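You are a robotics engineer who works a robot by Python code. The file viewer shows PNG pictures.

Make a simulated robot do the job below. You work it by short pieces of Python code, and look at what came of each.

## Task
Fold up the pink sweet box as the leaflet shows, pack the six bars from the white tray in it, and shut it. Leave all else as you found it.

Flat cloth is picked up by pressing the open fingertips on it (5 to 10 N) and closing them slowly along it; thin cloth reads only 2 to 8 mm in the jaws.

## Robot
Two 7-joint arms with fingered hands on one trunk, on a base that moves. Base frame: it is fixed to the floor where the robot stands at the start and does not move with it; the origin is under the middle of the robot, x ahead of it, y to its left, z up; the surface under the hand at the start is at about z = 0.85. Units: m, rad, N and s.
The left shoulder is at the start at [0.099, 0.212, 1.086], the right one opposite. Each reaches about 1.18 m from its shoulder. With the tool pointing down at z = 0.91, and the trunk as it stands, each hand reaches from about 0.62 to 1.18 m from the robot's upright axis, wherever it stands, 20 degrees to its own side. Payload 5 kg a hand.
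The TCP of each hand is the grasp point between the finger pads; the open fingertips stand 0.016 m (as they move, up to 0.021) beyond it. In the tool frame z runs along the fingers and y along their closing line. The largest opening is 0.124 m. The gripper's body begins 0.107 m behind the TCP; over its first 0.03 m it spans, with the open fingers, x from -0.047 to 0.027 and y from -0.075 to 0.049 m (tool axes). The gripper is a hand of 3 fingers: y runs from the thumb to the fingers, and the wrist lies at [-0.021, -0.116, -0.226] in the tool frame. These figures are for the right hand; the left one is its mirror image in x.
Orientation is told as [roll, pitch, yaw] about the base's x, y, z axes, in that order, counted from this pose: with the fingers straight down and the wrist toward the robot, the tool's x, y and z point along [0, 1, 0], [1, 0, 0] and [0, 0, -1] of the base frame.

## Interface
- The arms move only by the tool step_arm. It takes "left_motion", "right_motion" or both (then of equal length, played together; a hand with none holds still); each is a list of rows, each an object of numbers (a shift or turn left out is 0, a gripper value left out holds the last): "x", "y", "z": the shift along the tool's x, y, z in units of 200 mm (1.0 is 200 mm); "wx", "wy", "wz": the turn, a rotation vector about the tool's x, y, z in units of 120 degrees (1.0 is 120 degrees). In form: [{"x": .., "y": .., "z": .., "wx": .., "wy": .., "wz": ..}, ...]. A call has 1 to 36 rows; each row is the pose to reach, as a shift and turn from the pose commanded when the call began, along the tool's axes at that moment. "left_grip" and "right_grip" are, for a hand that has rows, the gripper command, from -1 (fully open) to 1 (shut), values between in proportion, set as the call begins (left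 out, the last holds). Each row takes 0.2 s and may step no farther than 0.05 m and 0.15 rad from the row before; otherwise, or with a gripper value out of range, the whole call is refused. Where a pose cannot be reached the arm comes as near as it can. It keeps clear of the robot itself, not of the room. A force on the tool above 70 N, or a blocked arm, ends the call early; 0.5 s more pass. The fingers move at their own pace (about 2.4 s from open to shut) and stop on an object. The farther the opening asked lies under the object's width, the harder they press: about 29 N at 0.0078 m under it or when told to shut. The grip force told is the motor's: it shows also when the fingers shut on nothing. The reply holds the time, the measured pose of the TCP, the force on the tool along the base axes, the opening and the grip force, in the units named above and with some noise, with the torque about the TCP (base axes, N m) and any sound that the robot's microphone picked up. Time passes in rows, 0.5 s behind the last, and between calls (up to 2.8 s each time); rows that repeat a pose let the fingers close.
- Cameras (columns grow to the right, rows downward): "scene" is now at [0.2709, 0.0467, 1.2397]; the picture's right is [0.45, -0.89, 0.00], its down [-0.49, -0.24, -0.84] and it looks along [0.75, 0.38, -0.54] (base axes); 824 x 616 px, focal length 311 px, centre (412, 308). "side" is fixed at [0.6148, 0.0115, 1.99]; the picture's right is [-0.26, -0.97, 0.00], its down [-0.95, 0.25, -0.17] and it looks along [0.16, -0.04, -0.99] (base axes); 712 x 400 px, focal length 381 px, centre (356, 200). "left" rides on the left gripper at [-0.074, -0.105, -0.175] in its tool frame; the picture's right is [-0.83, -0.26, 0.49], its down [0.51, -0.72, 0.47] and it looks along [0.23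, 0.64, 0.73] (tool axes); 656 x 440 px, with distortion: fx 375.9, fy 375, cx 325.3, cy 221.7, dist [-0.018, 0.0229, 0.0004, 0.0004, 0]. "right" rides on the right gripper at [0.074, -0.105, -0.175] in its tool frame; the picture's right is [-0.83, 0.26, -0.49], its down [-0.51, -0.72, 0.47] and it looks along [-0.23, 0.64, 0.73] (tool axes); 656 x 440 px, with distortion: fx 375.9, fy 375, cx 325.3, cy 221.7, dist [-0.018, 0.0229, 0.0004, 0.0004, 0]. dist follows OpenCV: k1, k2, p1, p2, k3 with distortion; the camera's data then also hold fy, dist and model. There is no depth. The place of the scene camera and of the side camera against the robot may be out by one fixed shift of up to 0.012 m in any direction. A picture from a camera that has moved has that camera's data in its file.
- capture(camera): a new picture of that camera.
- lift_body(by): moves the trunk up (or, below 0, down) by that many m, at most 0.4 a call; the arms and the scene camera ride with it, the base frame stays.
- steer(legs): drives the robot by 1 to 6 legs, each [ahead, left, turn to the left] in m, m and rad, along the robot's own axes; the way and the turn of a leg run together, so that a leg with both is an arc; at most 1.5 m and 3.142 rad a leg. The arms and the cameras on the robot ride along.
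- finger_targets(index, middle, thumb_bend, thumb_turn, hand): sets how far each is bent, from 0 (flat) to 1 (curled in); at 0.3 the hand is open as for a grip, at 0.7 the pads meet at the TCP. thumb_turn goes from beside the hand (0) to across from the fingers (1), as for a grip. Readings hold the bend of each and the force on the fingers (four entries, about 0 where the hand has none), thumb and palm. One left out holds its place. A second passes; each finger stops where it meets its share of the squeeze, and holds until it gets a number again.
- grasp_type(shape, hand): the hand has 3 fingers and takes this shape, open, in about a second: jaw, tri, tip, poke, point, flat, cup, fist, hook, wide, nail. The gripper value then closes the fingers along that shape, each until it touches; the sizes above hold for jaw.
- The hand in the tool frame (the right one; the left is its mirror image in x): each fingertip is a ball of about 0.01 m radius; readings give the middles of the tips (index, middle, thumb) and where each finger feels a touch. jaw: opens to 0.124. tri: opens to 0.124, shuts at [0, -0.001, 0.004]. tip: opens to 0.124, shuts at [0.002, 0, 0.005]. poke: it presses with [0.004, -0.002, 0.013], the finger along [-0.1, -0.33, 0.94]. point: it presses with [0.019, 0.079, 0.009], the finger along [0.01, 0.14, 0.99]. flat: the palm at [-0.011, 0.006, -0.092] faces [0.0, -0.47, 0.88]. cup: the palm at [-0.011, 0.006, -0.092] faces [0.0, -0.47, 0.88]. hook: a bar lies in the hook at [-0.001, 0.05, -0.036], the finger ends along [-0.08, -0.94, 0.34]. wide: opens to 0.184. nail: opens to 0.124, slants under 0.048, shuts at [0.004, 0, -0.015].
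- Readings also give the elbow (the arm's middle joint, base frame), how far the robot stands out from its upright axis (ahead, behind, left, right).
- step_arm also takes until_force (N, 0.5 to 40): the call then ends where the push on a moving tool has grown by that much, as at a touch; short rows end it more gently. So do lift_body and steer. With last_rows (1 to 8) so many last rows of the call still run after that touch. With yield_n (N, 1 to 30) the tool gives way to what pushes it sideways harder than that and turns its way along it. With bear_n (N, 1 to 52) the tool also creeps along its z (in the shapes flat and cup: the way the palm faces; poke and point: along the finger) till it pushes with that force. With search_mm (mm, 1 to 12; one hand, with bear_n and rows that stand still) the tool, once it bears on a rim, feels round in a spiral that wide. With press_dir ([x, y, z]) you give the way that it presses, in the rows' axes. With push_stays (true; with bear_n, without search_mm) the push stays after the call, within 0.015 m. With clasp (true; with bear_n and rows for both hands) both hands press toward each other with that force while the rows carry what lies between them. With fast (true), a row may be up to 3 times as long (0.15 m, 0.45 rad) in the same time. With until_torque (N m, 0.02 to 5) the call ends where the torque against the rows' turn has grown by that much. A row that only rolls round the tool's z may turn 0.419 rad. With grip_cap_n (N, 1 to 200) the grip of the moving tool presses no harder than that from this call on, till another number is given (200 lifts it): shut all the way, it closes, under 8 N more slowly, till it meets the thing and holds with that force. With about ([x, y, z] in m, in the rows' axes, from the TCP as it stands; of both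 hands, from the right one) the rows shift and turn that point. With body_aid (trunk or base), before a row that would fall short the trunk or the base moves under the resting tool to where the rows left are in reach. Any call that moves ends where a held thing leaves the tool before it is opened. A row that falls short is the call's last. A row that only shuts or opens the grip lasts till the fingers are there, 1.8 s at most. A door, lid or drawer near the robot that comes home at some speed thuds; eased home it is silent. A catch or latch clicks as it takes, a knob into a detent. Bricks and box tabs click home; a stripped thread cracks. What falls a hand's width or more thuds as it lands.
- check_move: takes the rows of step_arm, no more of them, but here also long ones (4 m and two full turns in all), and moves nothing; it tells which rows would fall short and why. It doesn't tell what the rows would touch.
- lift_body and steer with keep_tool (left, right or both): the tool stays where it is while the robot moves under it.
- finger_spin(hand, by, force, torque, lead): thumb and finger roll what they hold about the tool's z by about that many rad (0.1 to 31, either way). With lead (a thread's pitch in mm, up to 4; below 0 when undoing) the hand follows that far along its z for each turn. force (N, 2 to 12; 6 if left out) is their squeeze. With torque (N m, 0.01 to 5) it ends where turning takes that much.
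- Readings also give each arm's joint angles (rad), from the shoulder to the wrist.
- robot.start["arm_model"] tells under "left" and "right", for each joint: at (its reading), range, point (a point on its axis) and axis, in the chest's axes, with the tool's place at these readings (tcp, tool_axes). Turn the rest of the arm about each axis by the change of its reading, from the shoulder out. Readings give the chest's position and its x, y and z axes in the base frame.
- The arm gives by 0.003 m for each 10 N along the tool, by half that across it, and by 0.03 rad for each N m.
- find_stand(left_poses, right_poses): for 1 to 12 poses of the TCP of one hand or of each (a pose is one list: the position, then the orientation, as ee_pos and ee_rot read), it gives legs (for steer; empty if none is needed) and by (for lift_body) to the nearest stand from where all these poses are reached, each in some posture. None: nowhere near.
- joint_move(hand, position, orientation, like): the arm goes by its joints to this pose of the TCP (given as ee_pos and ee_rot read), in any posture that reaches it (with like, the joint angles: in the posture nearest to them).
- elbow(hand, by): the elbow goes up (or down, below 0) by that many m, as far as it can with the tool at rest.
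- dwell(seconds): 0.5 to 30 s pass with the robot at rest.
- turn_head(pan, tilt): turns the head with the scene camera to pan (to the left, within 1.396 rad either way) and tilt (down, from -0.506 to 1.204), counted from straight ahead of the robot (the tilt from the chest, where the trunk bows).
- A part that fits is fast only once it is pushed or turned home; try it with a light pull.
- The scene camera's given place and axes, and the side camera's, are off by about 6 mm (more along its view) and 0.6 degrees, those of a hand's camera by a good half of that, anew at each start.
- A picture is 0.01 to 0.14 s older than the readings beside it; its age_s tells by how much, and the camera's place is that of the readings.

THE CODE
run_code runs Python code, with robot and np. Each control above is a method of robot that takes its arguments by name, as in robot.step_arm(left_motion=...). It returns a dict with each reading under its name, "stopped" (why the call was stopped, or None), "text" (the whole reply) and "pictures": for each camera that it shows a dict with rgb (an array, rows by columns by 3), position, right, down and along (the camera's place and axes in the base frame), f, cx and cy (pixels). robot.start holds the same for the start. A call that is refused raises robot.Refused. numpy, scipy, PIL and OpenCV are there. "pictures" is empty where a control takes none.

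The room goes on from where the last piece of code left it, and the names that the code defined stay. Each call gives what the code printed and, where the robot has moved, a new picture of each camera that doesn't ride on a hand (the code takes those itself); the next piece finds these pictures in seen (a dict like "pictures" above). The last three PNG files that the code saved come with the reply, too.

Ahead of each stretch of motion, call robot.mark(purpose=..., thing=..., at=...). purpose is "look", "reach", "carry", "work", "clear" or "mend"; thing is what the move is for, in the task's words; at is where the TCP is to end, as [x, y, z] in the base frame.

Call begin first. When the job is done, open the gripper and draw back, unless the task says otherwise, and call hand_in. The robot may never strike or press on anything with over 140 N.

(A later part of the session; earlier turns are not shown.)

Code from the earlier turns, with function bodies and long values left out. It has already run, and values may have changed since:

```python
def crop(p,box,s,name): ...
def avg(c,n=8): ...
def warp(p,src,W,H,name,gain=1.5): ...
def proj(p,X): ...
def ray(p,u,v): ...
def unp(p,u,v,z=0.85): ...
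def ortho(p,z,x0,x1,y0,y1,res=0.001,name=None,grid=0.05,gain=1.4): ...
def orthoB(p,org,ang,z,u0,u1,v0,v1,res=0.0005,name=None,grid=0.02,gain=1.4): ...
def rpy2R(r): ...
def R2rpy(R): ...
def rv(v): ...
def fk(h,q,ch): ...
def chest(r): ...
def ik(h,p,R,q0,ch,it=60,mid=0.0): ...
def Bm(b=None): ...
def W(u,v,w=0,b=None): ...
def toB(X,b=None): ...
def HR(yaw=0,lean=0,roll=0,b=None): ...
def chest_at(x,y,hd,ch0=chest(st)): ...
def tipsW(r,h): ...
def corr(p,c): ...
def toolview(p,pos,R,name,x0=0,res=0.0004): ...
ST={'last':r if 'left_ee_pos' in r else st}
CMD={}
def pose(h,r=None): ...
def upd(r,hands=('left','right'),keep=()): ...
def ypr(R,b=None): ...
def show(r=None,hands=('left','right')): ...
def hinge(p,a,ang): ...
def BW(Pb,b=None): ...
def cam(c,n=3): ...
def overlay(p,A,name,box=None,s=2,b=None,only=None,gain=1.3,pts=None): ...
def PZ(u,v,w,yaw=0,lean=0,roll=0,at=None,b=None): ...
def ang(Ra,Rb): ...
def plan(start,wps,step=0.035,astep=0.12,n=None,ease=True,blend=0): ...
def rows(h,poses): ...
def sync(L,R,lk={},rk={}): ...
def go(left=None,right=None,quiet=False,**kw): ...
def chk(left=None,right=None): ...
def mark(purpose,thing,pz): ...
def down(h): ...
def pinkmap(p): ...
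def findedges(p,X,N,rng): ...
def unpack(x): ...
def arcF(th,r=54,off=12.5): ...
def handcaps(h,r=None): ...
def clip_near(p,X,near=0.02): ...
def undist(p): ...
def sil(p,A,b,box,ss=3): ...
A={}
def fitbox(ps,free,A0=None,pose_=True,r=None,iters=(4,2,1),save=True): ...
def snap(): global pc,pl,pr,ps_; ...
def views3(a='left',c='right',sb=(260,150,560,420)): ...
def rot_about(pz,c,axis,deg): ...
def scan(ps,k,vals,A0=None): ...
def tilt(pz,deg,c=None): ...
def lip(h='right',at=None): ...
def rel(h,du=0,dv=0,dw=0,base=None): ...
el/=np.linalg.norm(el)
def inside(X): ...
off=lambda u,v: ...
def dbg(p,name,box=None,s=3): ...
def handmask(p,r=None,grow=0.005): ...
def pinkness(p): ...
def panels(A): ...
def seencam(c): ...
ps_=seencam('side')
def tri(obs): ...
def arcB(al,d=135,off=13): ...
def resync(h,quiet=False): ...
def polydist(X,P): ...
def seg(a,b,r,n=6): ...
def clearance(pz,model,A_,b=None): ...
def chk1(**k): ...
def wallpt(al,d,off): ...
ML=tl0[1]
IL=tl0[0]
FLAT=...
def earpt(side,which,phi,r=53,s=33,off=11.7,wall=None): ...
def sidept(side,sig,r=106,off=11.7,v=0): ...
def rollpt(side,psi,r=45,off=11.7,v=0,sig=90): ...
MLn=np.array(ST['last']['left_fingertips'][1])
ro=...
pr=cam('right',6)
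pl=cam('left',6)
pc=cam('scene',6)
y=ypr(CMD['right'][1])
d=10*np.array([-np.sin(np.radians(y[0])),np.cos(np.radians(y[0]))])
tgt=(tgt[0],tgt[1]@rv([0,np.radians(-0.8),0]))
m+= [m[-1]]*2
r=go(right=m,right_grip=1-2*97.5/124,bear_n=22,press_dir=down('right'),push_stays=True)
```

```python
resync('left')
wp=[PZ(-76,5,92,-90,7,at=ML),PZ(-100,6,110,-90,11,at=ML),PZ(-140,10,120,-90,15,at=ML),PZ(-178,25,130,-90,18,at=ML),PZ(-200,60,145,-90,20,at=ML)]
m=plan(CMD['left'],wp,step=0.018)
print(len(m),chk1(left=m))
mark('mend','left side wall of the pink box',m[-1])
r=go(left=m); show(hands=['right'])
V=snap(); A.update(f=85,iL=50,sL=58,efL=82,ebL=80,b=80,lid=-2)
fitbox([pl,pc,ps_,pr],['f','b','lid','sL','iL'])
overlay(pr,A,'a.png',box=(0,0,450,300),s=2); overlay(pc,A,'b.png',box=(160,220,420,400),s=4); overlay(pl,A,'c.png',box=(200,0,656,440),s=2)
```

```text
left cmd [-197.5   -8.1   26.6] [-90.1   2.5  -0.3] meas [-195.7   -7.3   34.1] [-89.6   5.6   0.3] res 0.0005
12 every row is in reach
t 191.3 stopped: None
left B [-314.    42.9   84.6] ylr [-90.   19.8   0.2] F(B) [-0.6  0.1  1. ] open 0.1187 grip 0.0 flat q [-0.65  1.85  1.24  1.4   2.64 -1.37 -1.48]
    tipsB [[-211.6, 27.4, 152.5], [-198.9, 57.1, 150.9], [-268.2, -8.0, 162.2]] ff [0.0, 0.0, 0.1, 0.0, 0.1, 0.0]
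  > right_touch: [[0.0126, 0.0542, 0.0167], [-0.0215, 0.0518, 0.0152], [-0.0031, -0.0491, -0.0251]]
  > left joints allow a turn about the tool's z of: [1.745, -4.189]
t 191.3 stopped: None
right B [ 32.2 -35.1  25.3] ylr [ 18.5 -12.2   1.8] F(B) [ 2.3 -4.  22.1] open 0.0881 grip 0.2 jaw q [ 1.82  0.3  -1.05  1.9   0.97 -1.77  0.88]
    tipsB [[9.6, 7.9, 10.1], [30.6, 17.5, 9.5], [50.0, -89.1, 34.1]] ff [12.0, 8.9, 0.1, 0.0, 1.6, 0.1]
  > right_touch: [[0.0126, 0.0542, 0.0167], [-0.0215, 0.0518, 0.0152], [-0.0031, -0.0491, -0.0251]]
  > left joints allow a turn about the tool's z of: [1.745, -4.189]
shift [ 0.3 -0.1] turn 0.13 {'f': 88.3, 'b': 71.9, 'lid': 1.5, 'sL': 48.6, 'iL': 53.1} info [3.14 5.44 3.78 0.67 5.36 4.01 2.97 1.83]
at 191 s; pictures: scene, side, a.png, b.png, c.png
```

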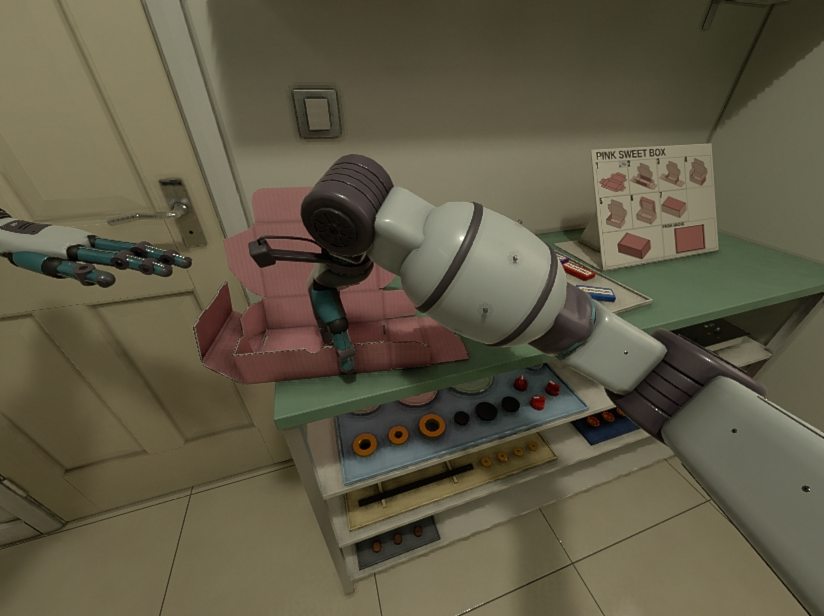

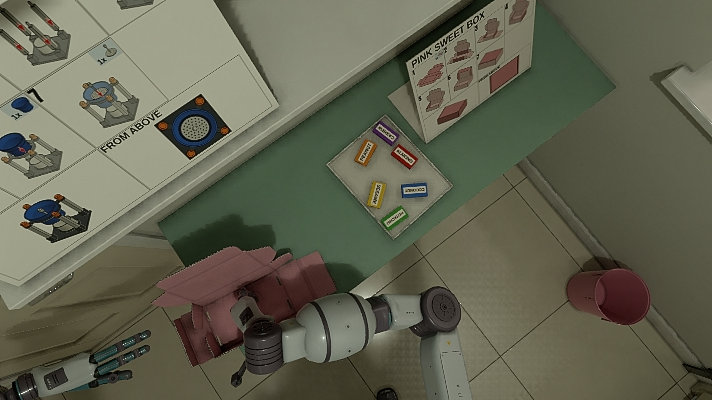

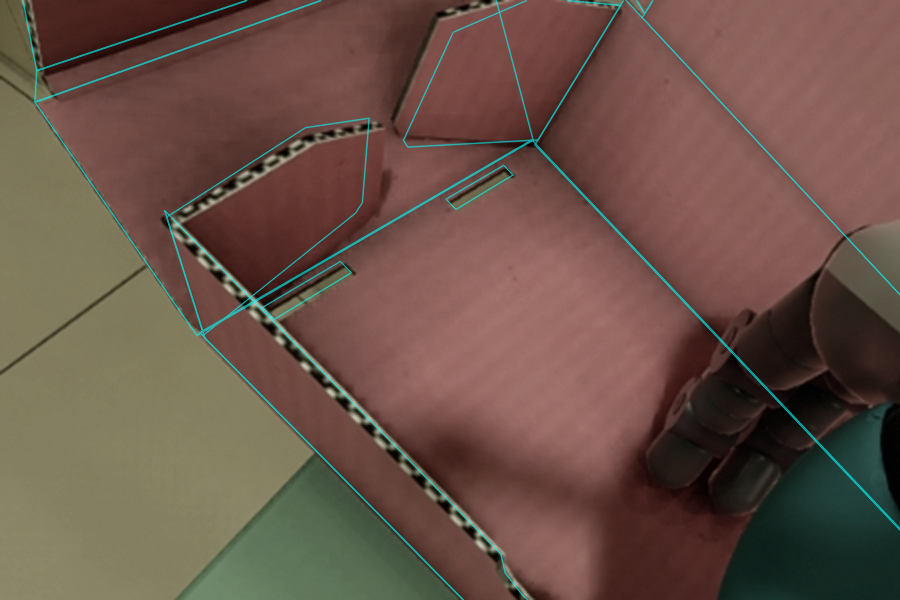

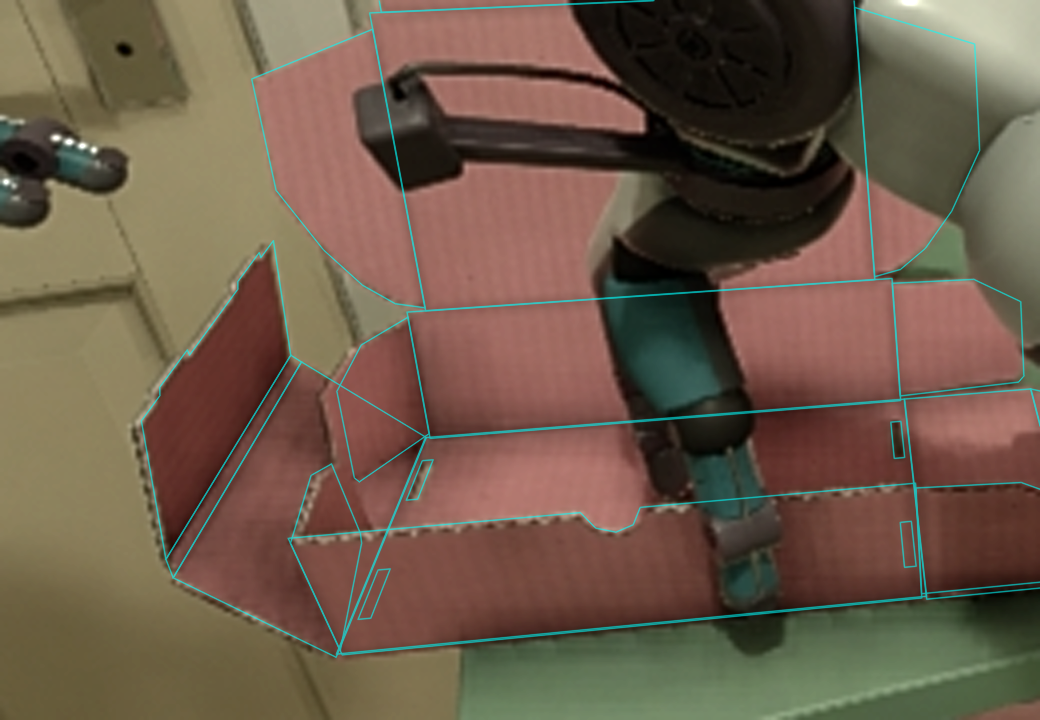

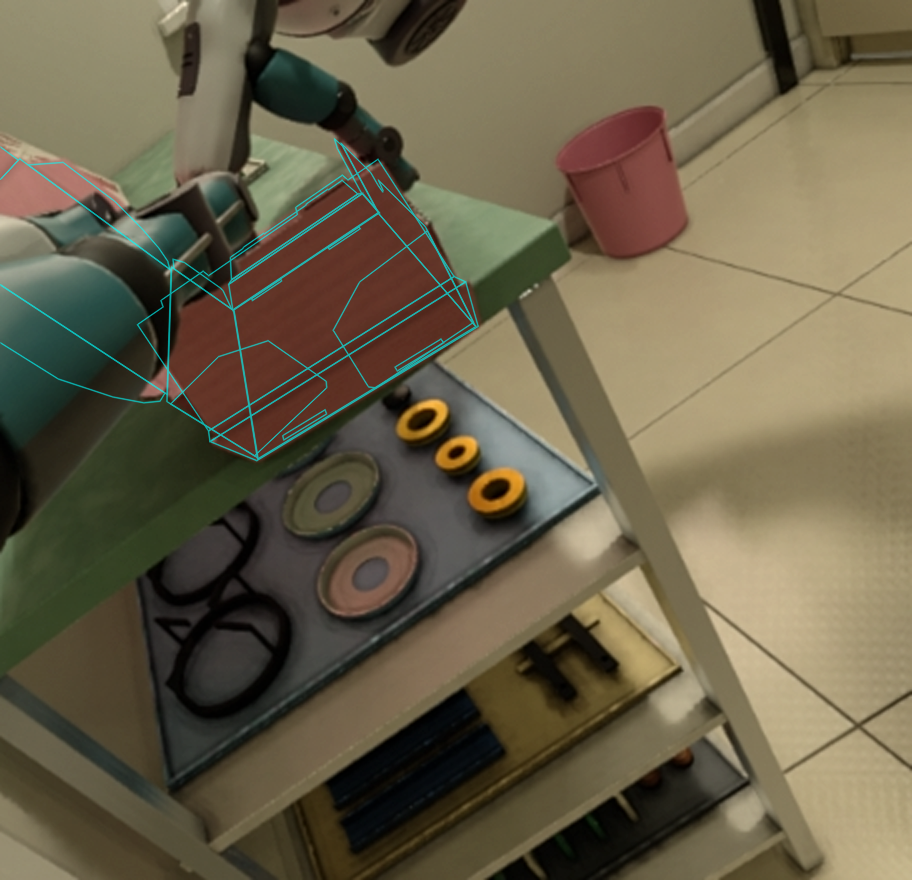

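```python
A.update(ebL=73,efL=85,b=73,lid=0)
wp=[PZ(-205,100,150,-84,20,at=IL),PZ(-198,134,143,-80,20,at=IL),PZ(-138,136,142,-80,20,at=IL)]
for al in (80,89,98):
    v,w=arcB(al,150,12.5); wp.append(PZ(-136,v,w-2,-84,20,at=IL))
for P in wp[:3]: print(clearance(P,FLAT,A),inside(P[0]+P[1]@np.array([0.021,-0.116,-0.226])).round())
print(clearance(wp[-1],FLAT,{**A,'b':92,'lid':8}))
m=plan(CMD['left'],wp,step=0.02,blend=1)
print(len(m),chk1(left=m))
mark('mend','back wall of the pink box',m[-1])
r=go(left=m); show(hands=['right'])
V=snap(); A.update(b=90,lid=8,ebL=83)
fitbox([pl,pc,ps_,pr],['f','b','lid','sL','iL'])
overlay(pr,A,'a.png',box=(0,0,450,300),s=2); overlay(pc,A,'b.png',box=(160,220,420,400),s=4)
```

```text
Traceback (most recent call last):
  File "code82", line 6, in <module>
    for P in wp[:3]: print(clearance(P,FLAT,A),inside(P[0]+P[1]@np.array([0.021,-0.116,-0.226])).round())
                                               ~~~~~~^^^^^^^^^^^^^^^^^^^^^^^^^^^^^^^^^^^^^^^^^^^
  File "code34", line 8, in inside
    d=np.asarray(X)[...,:2]-TC[0,:2]; return np.array([d@el,d@ef]).T*1000   # from front edge, from left edge
                                                            ~^~~
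ValueError: setting an array element with a sequence. The requested array has an inhomogeneous shape after 3 dimensions. The detected shape was (12, 2, 3) + inhomogeneous part.
at 191 s; pictures: none, as the robot has not moved
```

```python
ef=np.array([el[1],-el[0]]); print(el,ef)
for P in wp[:3]: print(clearance(P,FLAT,A),inside(P[0]+P[1]@np.array([0.021,-0.116,-0.226])).round())
print(clearance(wp[-1],FLAT,{**A,'b':92,'lid':8}))
m=plan(CMD['left'],wp,step=0.02,blend=1)
print(len(m),chk1(left=m))
mark('mend','back wall of the pink box',m[-1])
r=go(left=m); show(hands=['right'])
V=snap(); A.update(b=90,lid=8,ebL=83)
fitbox([pl,pc,ps_,pr],['f','b','lid','sL','iL'])
overlay(pr,A,'a.png',box=(0,0,450,300),s=2); overlay(pc,A,'b.png',box=(160,220,420,400),s=4)
```

```text
[0.927 0.375] [ 0.375 -0.927]
{'idx': (36.3, 'dL'), 'mid': (29.4, 'dL'), 'th': (99.9, 'dL')} [ 320. -391.]
{'idx': (32.2, 'dL'), 'mid': (51.3, 'dL'), 'th': (77.7, 'dL')} [ 332. -382.]
{'idx': (5.9, 'dL'), 'mid': (38.0, 'dL'), 'th': (23.2, 'dL')} [ 324. -322.]
{'idx': (-5.2, 'dL'), 'mid': (25.3, 'dL'), 'th': (30.7, 'dL')}
13 every row is in reach
t 194.3 stopped: None
left B [-237.6   65.9   80. ] ylr [-83.5  19.9   0.1] F(B) [-0.4  0.8 -0.5] open 0.1187 grip 0.0 flat q [-0.62  1.89  1.2   1.52  2.63 -1.13 -1.34]
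    tipsB [[-136.4, 63.1, 148.1], [-125.0, 93.0, 146.5], [-186.6, 20.5, 157.7]] ff [1.2, 0.0, 0.0, 0.0, 0.0, 0.1]
  > left_touch: [[-0.0245, 0.1038, -0.0451], -, -]
  > right_touch: [[0.0131, 0.0543, 0.0157], [-0.0208, 0.0519, 0.0143], [-0.0031, -0.0488, -0.025]]
  > left joints allow a turn about the tool's z of: [2.094, -4.363]
t 194.3 stopped: None
right B [ 31.7 -35.   25.3] ylr [ 18.4 -12.1   1.8] F(B) [ 2.1 -3.  23.3] open 0.088 grip 0.5 jaw q [ 1.82  0.3  -1.05  1.9   0.97 -1.76  0.88]
    tipsB [[9.2, 8.1, 10.2], [30.2, 17.7, 9.6], [49.3, -89.0, 34.0]] ff [12.7, 9.2, 0.0, 0.0, 1.5, 0.0]
  > left_touch: [[-0.0245, 0.1038, -0.0451], -, -]
  > right_touch: [[0.0131, 0.0543, 0.0157], [-0.0208, 0.0519, 0.0143], [-0.0031, -0.0488, -0.025]]
  > left joints allow a turn about the tool's z of: [2.094, -4.363]
shift [1.7 0.2] turn 0.19 {'f': 95.4, 'b': 97.0, 'lid': -0.7, 'sL': 41.2, 'iL': 53.3} info [3.23 6.   4.21 0.59 5.   3.65 2.77 1.75]
at 194 s; pictures: scene, side, a.png, b.png
```

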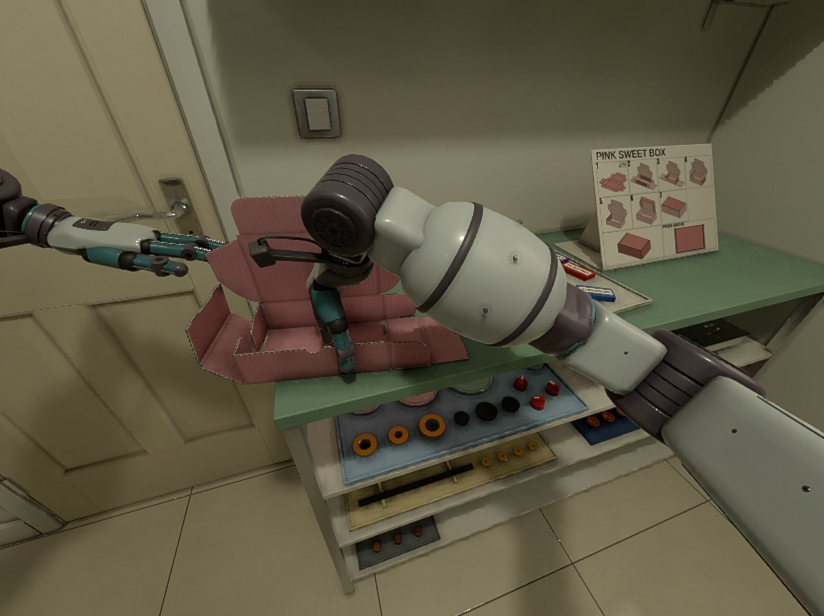

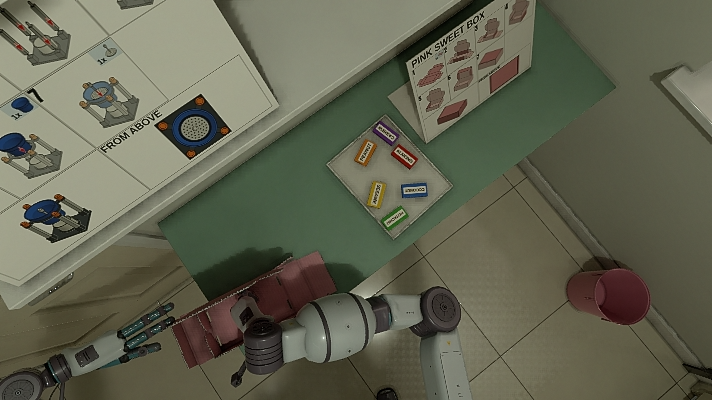

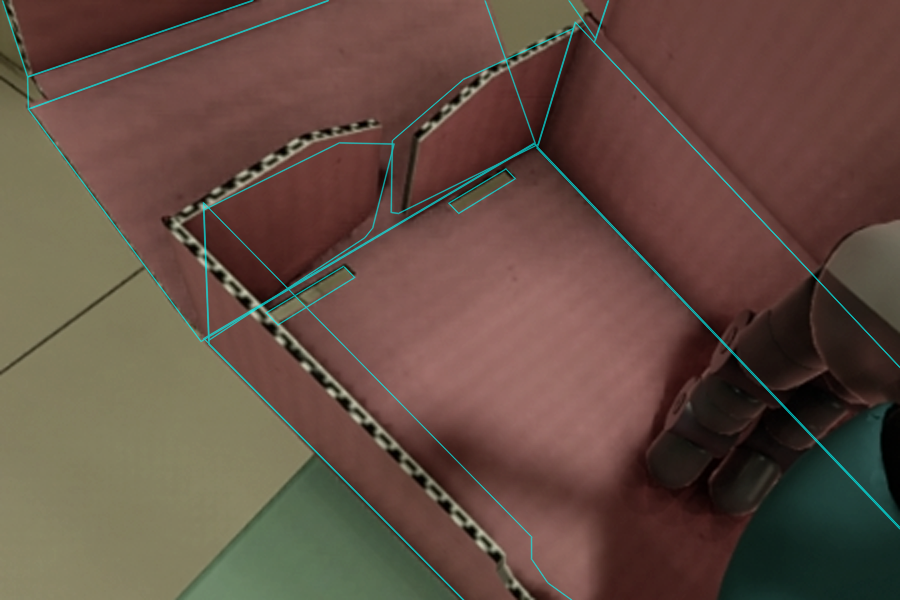

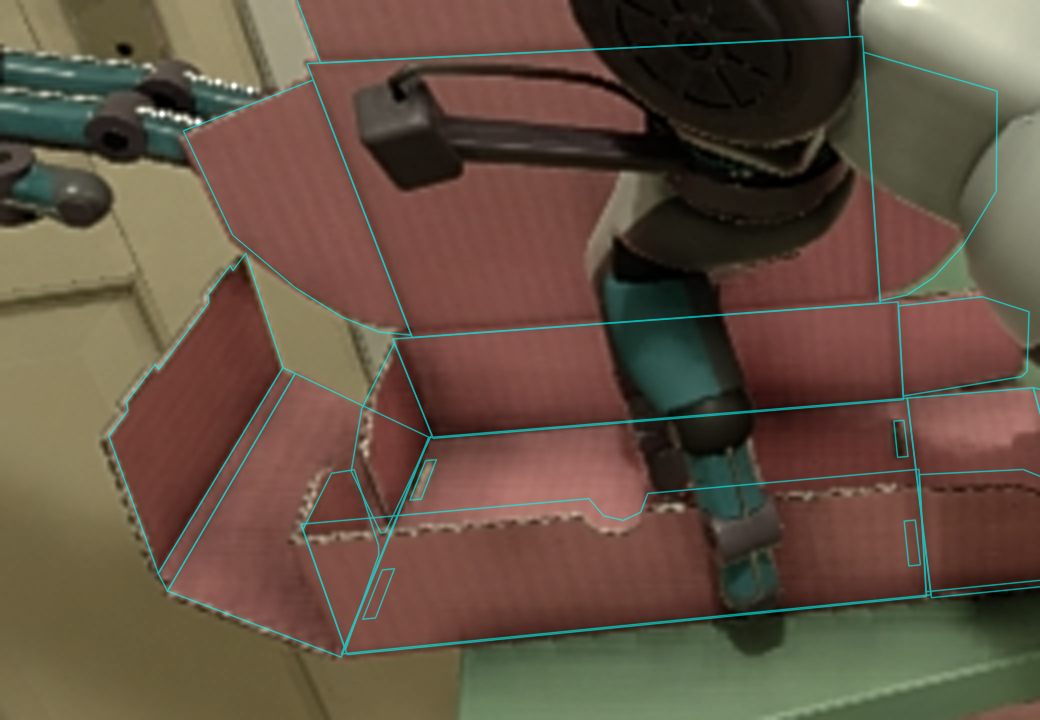

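```python
wp=[]
for al in (90,82,74):
    v,w=arcB(al,150,12.5); wp.append(PZ(-137-(90-al)*0.8,v,w-2,-84,20,at=IL))
wp+=[PZ(-196,112,146,-86,20,at=IL),PZ(-203,45,150,-90,21,at=IL),PZ(-188,-14,152,-90,22,at=IL)]
m=plan(CMD['left'],wp,step=0.02,blend=1)
print(len(m),chk1(left=m))
mark('reach','left inner wall of the pink box',m[-1])
r=go(left=m,quiet=True)
r=upd(robot.grasp_type(shape='jaw',hand='left'),hands=()); show()
V=snap(); A.update(f=87,b=84,lid=0,ebL=82,sL=47)
fitbox([pl,pc,ps_,pr],['b','lid','sL','iL'])
overlay(pr,A,'a.png',box=(0,0,450,300),s=2); overlay(pc,A,'b.png',box=(160,220,420,400),s=4)
```

```text
14 every row is in reach
t 198.4 stopped: None
left B [-287.6    1.4   80.7] ylr [-89.8  21.9   0.1] F(B) [-0.1 -0.3 -0.2] open 0.1199 grip 0.0 jaw q [-0.62  1.76  1.23  1.58  2.64 -1.28 -1.43]
    tipsB [[-218.6, -6.0, 104.8], [-217.0, 18.1, 103.5], [-346.8, -9.1, 51.3]] ff [0.0, 0.1, 0.1, 0.0, 0.1, 0.0]
right B [ 29.8 -35.3  25.2] ylr [ 18.2 -12.1   1.8] F(B) [ 1.4 -4.1 22.9] open 0.0881 grip 0.9 jaw q [ 1.82  0.3  -1.05  1.9   0.97 -1.77  0.88]
    tipsB [[7.5, 7.9, 10.1], [28.6, 17.4, 9.5], [47.3, -89.4, 33.9]] ff [12.6, 8.9, 0.0, 0.0, 1.4, 0.0]
  > right_touch: [[0.0132, 0.055, 0.0161], [-0.021, 0.0518, 0.0155], [-0.0035, -0.0492, -0.0241]]
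shift [-1.2 -0.1] turn -0.16 {'b': 83.8, 'lid': 0.0, 'sL': 42.2, 'iL': 53.1} info [3.21 5.63 3.88 5.75 4.24 2.61 1.71]
at 198 s; pictures: scene, side, a.png, b.png
```

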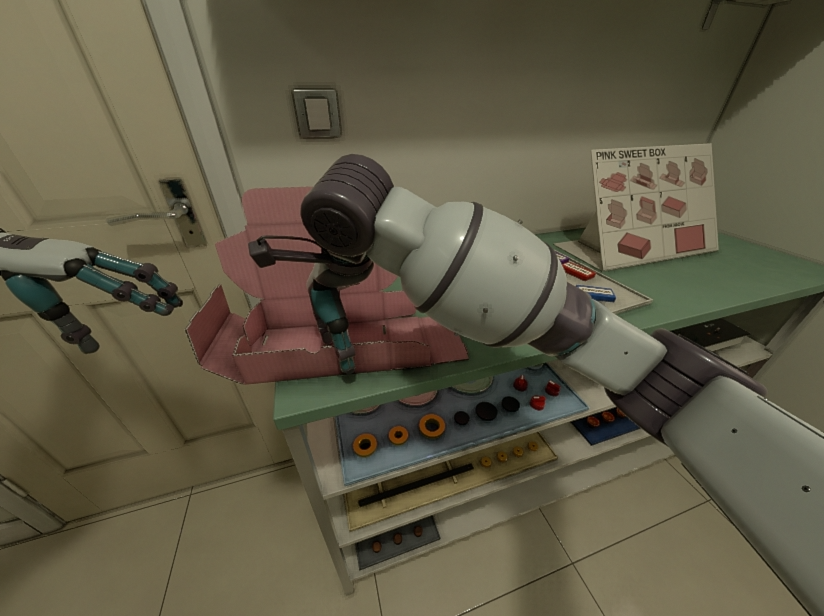

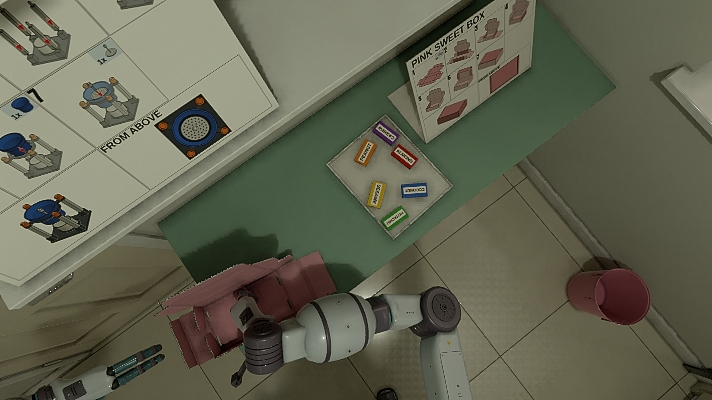

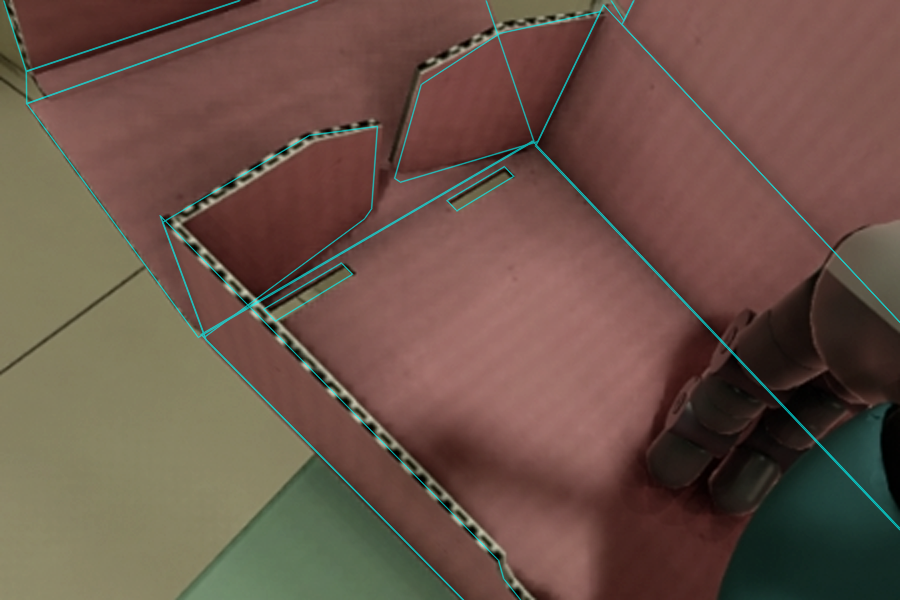

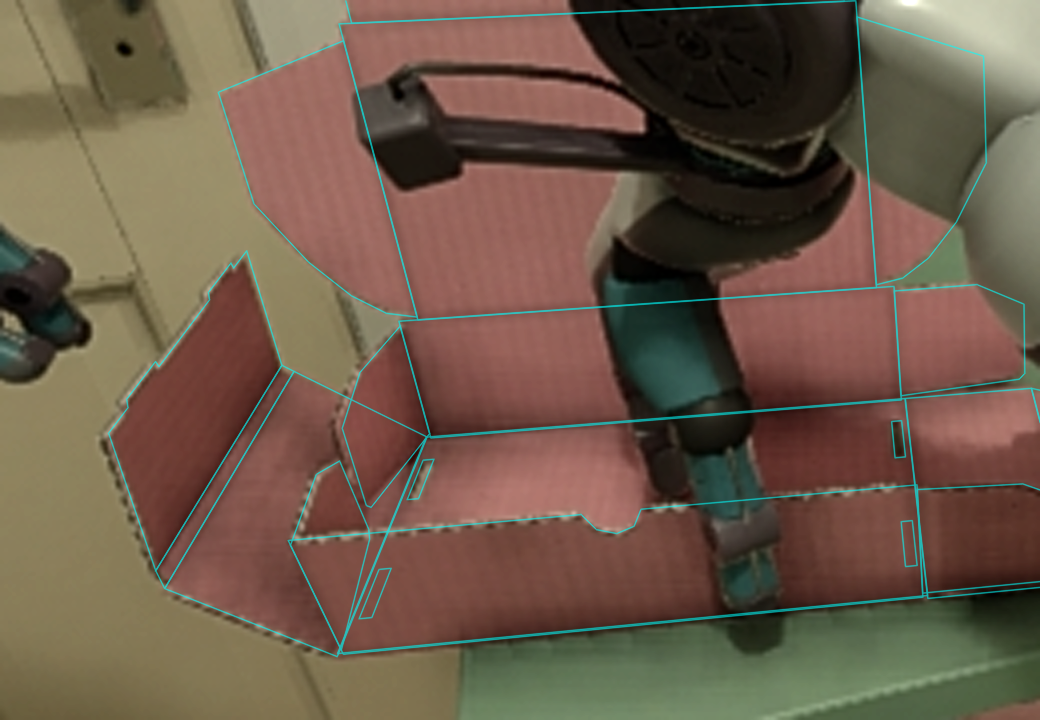

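```python
def gv(o): return 1-2*o/124
def FTL(o): return np.array([0.004,(o+20)/2000,0.006])
FT=FTL(56)
wp=[PZ(-200,0,97,-90,23,at=FT)]
for sg,ps,r_ in ((43,54,48),(55,61,49),(68,69,49),(79,75,49),(88,80,48)):
    wp.append(PZ(*rollpt('L',ps,r=r_,off=12,v=0,sig=sg),-90,23,at=FT)); print(rollpt('L',ps,r=r_,off=12,v=0,sig=sg).round())
m1=plan(CMD['left'],wp[:1],n=5); m2=plan(wp[0],wp[1:],step=0.014)
m=m1+m2
print(len(m),chk1(left=m))
mark('work','left side wall and inner wall of the pink box',m[-1])
r=go(left=m,left_grip=gv(56)); show(hands=['right']); print(r['left_fingertips'])
V=snap(); A.update(f=87,b=80,lid=0,ebL=90,efL=90,sL=88,iL=80)
fitbox([pl,pc,ps_,pr],['b','sL'])
overlay(pr,A,'a.png',box=(0,0,450,300),s=2); overlay(pc,A,'b.png',box=(160,220,420,400),s=4); overlay(pl,A,'c.png',box=(100,0,656,330),s=2)
```

```text
[-170.    0.   99.]
[-142.    0.  108.]
[-110.    0.  108.]
[-86.   0. 101.]
[-69.   0.  91.]
17 every row is in reach
t 202.3 stopped: None
left B [-107.8   -3.    80.8] ylr [-89.6  22.7   0. ] F(B) [-1.  -0.5  1. ] open 0.0556 grip 0.0 jaw q [-0.61  1.91  1.2   1.8   2.63 -0.95 -1.26]
    tipsB [[-70.8, -11.6, 90.4], [-73.0, 11.8, 92.1], [-140.8, -3.4, 62.6]] ff [0.9, 0.0, 0.0, 0.0, 0.0, 0.1]
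  > left_touch: [[-0.0146, 0.041, 0.0164], -, -]
  > right_touch: [[0.0136, 0.054, 0.0158], [-0.0214, 0.0529, 0.015], [-0.0022, -0.0489, -0.0247]]
  > left joints allow a turn about the tool's z of: [2.269, -4.014]
t 202.3 stopped: None
right B [ 31.1 -35.1  25.2] ylr [ 18.4 -12.1   1.8] F(B) [ 1.2 -2.8 21.7] open 0.088 grip 0.9 jaw q [ 1.82  0.3  -1.04  1.9   0.97 -1.77  0.89]
    tipsB [[8.6, 8.0, 10.1], [29.6, 17.6, 9.5], [48.7, -89.1, 33.9]] ff [12.5, 8.7, 0.0, 0.0, 1.2, 0.0]
  > left_touch: [[-0.0146, 0.041, 0.0164], -, -]
  > right_touch: [[0.0136, 0.054, 0.0158], [-0.0214, 0.0529, 0.015], [-0.0022, -0.0489, -0.0247]]
  > left joints allow a turn about the tool's z of: [2.269, -4.014]
[[-0.0089, 0.0378, 0.0054], [0.0145, 0.0365, 0.0031], [-0.0002, -0.0375, 0.004]]
shift [-0.4  0.1] turn 0.02 {'b': 79.8, 'sL': 88.3} info [4.25 5.06 2.79 5.68 3.02]
at 202 s; pictures: scene, side, a.png, b.png, c.png
```

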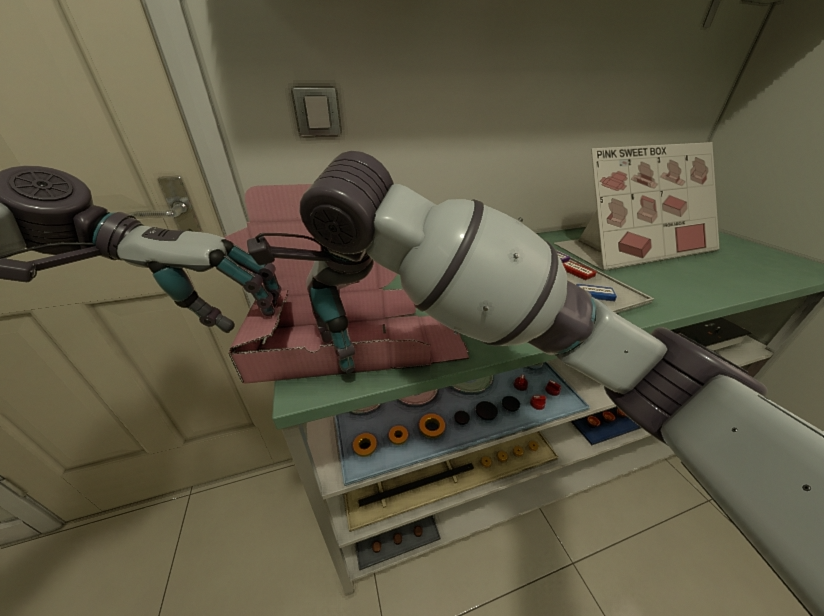

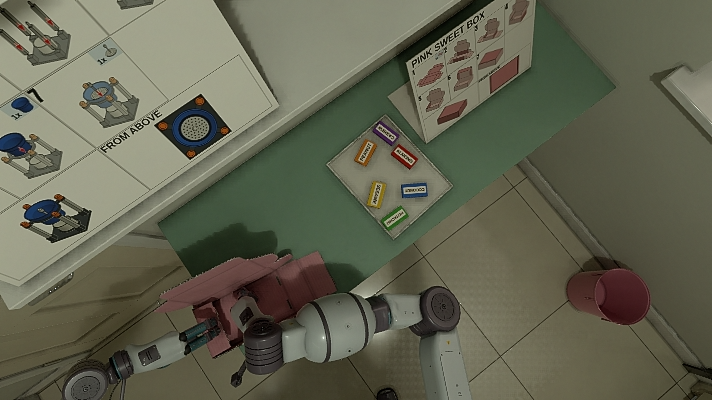

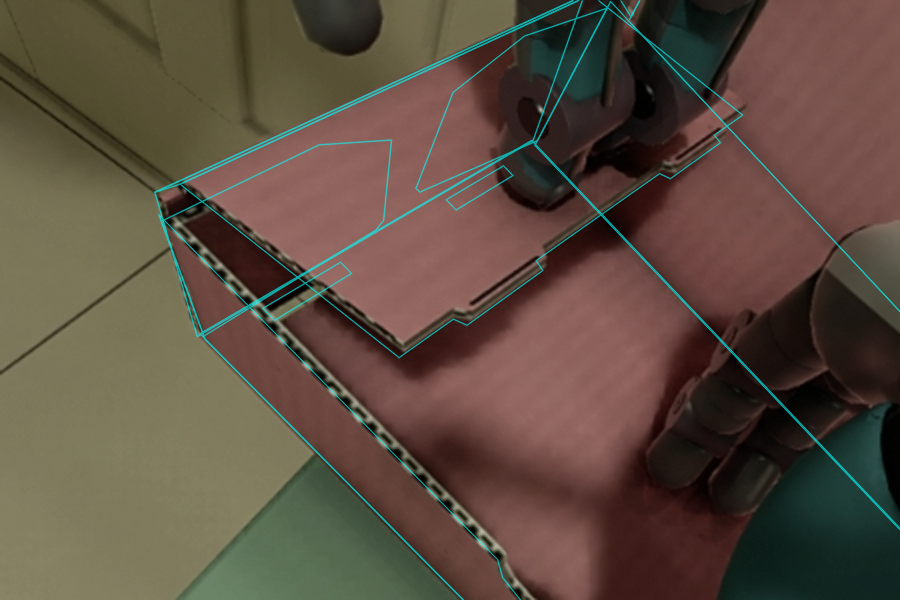

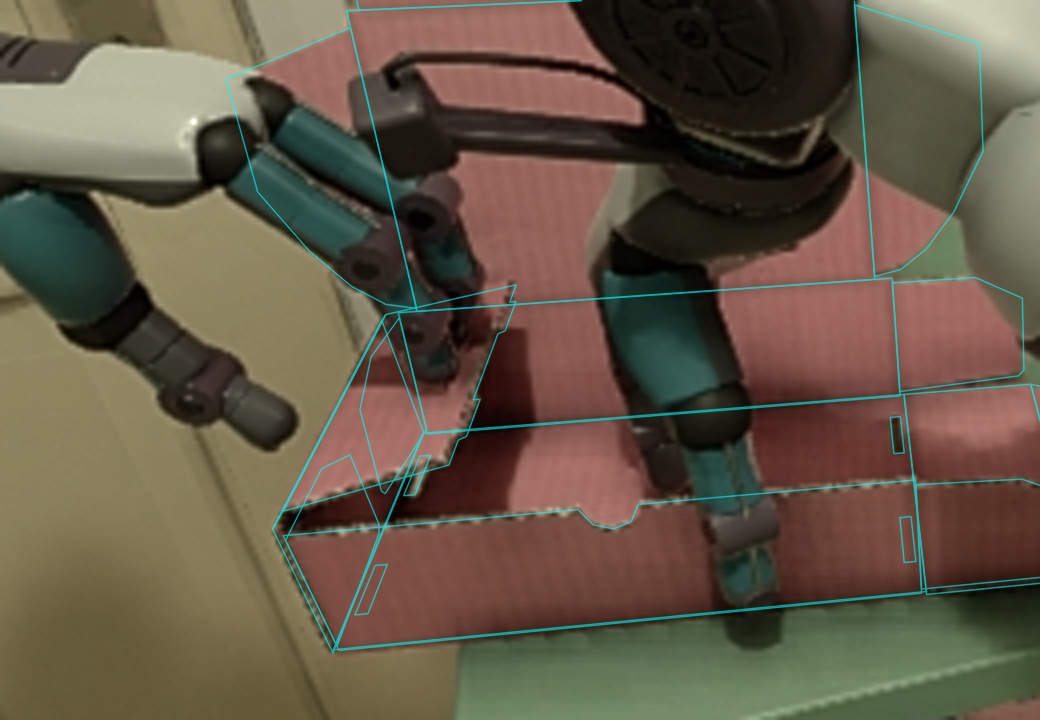

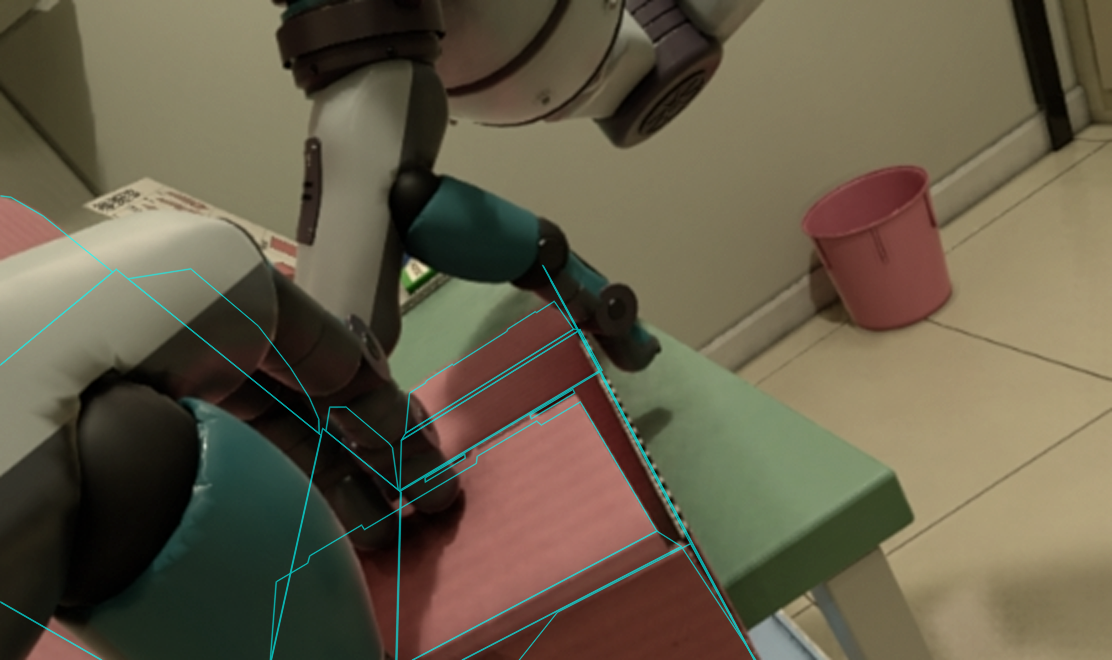

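```python
FT=np.array([0.004,0.0322,0.0052])
wp=[]
for pa,r_,l in ((80,45.8,22.5),(92,44.5,21),(105,43,18.5),(119,41.3,16)):
    X=rollpt('L',pa+1.3,r=r_,off=11.7,v=0,sig=88.7); wp.append(PZ(*X,-90,l,at=FT)); print(X.round(1),toB(wp[-1][0]+wp[-1][1]@np.array([0,-0.032,0.004])).round(1))
m=[wp[0]]+plan(wp[0],wp[1:],step=0.005,ease=False)
print(len(m))
mark('work','left inner wall of the pink box',m[-1])
r=go(left=m,left_grip=gv(45),until_force=7); show(hands=['right']); print(r['left_fingertips'])
V=snap(); A.update(iL=120)
fitbox([pl,pc,ps_,pr],['b','sL'])
overlay(pr,A,'a.png',box=(0,0,450,300),s=2); overlay(pc,A,'b.png',box=(160,220,420,400),s=4)
```

```text
[-69.5   0.   88.6] [-129.3   -4.    65.1]
[-67.2   0.   78.8] [-127.6   -4.    56.9]
[-67.1   0.   68.3] [-128.3   -4.    49.1]
[-69.4   0.   57.7] [-131.4   -4.    41.2]
7
t 203.8 stopped: stopped in row 5 (left hand): the force on the tool changed by as much as was asked; the commanded pose now lies on the row's line, as far along as the tool got
left B [-99.2  -2.3  73.5] ylr [-89.6  20.5   0.1] F(B) [-0.2  0.1  1.4] open 0.045 grip 0.0 jaw q [-0.65  1.92  1.24  1.81  2.57 -0.94 -1.22]
    tipsB [[-66.1, -11.3, 79.5], [-67.4, 13.2, 80.0], [-130.2, -2.8, 57.7]] ff [0.0, 1.1, 0.1, 0.1, 0.1, 0.1]
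  > left_touch: [-, [0.0119, 0.0285, 0.0156], -]
  > right_touch: [[0.0128, 0.0558, 0.0161], [-0.0206, 0.0523, 0.015], [-0.003, -0.049, -0.0251]]
  > left joints allow a turn about the tool's z of: [2.443, -3.84]
  > stopped in row 5 (left hand): the force on the tool changed by as much as was asked; the commanded pose now lies on the row's line, as far along as the tool got
t 203.8 stopped: stopped in row 5 (left hand): the force on the tool changed by as much as was asked; the commanded pose now lies on the row's line, as far along as the tool got
right B [ 31.5 -35.2  25.2] ylr [ 18.4 -12.1   1.8] F(B) [ 1.8 -3.6 22.9] open 0.088 grip 0.5 jaw q [ 1.82  0.3  -1.05  1.9   0.97 -1.76  0.88]
    tipsB [[9.0, 7.9, 10.1], [30.1, 17.5, 9.5], [49.1, -89.2, 33.9]] ff [12.5, 9.5, 0.0, 0.0, 1.2, 0.1]
  > left_touch: [-, [0.0119, 0.0285, 0.0156], -]
  > right_touch: [[0.0128, 0.0558, 0.0161], [-0.0206, 0.0523, 0.015], [-0.003, -0.049, -0.0251]]
  > left joints allow a turn about the tool's z of: [2.443, -3.84]
  > stopped in row 5 (left hand): the force on the tool changed by as much as was asked; the commanded pose now lies on the row's line, as far along as the tool got
[[-0.0092, 0.033, 0.0059], [0.0153, 0.0321, 0.0051], [-0.0003, -0.0346, 0.004]]
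shift [-0.6  0. ] turn -0.1 {'b': 79.8, 'sL': 89.0} info [4.42 5.   2.72 5.83 2.75]
at 204 s; pictures: scene, side, a.png, b.png
```

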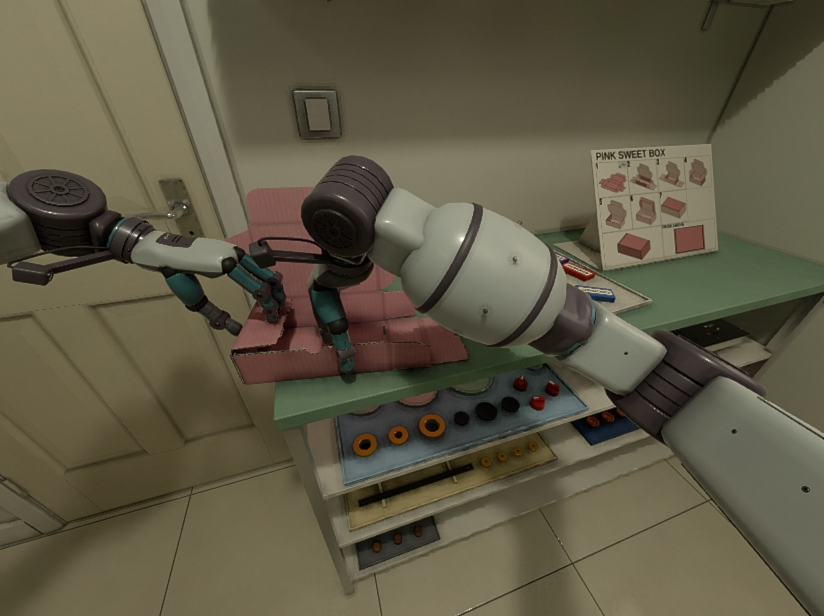

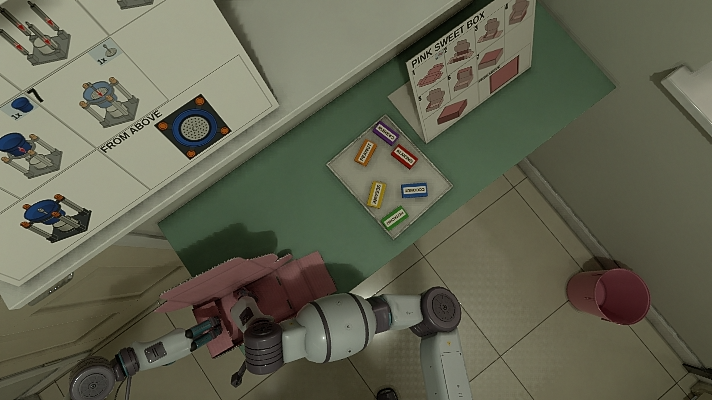

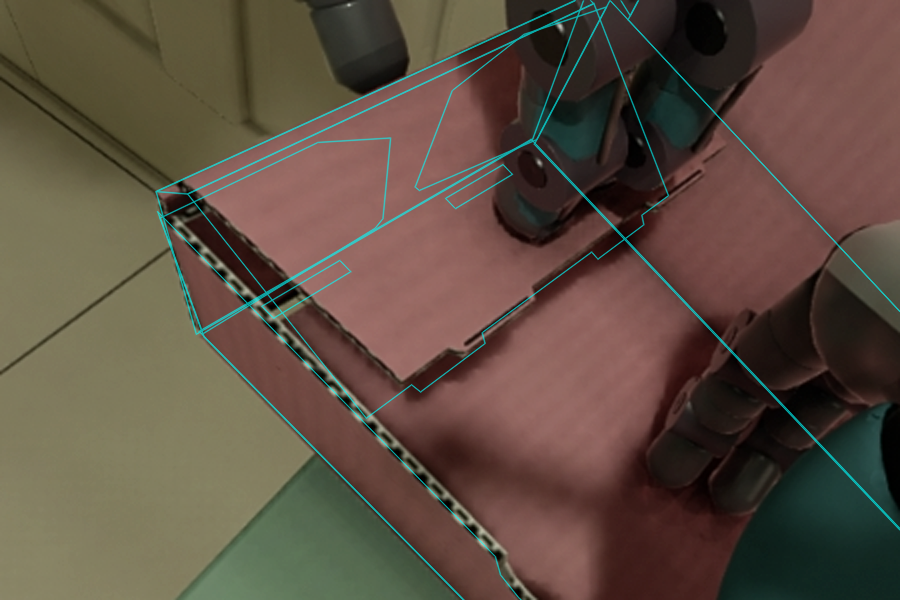

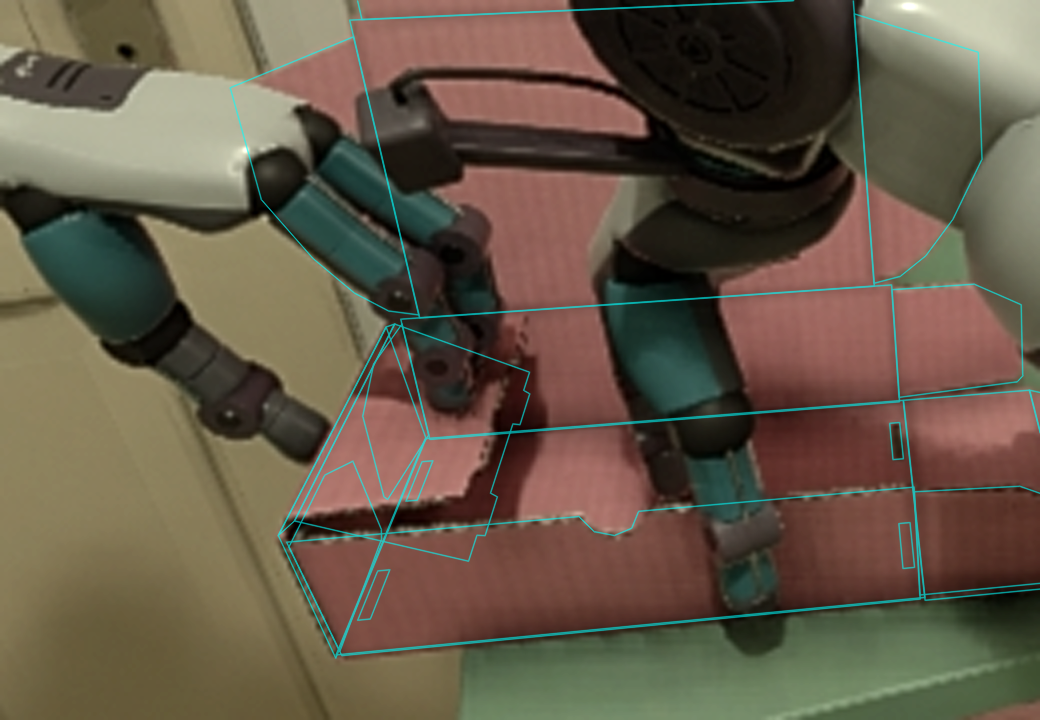

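```python
A.update(iL=93,sL=89)
resync('right')
p0,R0_=CMD['right']
w0=rel('right',1.5,-5,17)
wpR=[w0,PZ(40,-42,75,17,-10,5),PZ(75,-38,112,12,-7,18),PZ(150,-22,125,2,-3,40),PZ(212,-8,122,-8,0,55)]
fin=PZ(100,3,44,-8,0,55)
mR=[w0]+plan(w0,wpR[1:],step=0.03,astep=0.12,blend=1)
print(len(mR),chk1(right=mR+plan(mR[-1],[fin])))
tj=np.array([[0.009,0.071,0.004],[-0.016,0.072,0.005],[0,-0.072,0.002]])
JAW={'idx':seg(tj[0],[0.011,0.074,-0.058],11,4)+seg([0.011,0.074,-0.058],[0.012,0.045,-0.097],12,4),'mid':seg(tj[1],[-0.016,0.074,-0.058],11,4)+seg([-0.016,0.074,-0.058],[-0.015,0.045,-0.097],12,4),'th':seg(tj[2],[0,-0.055,-0.055],12,5)+seg([0,-0.055,-0.055],[0,-0.025,-0.115],18,4)}
for P in wpR[1:]: print(clearance(P,JAW,{**A,'f':79}))
```

```text
right cmd [ 31.7 -34.9  13.5] [ 18.7 -14.3   2. ] meas [ 32.2 -35.1  25.2] [ 18.5 -12.1   1.8] res 0.001
14 every row is in reach
{'idx': (40.4, 'lid'), 'mid': (32.6, 'lid'), 'th': (23.7, 'f')}
{'idx': (41.1, 'lid'), 'mid': (35.4, 'lid'), 'th': (49.2, 'f')}
{'idx': (26.7, 'dR'), 'mid': (23.4, 'dR'), 'th': (56.8, 'efR')}
{'idx': (47.4, 'dR'), 'mid': (62.0, 'dR'), 'th': (64.1, 'efR')}
at 204 s; pictures: scene, side
```

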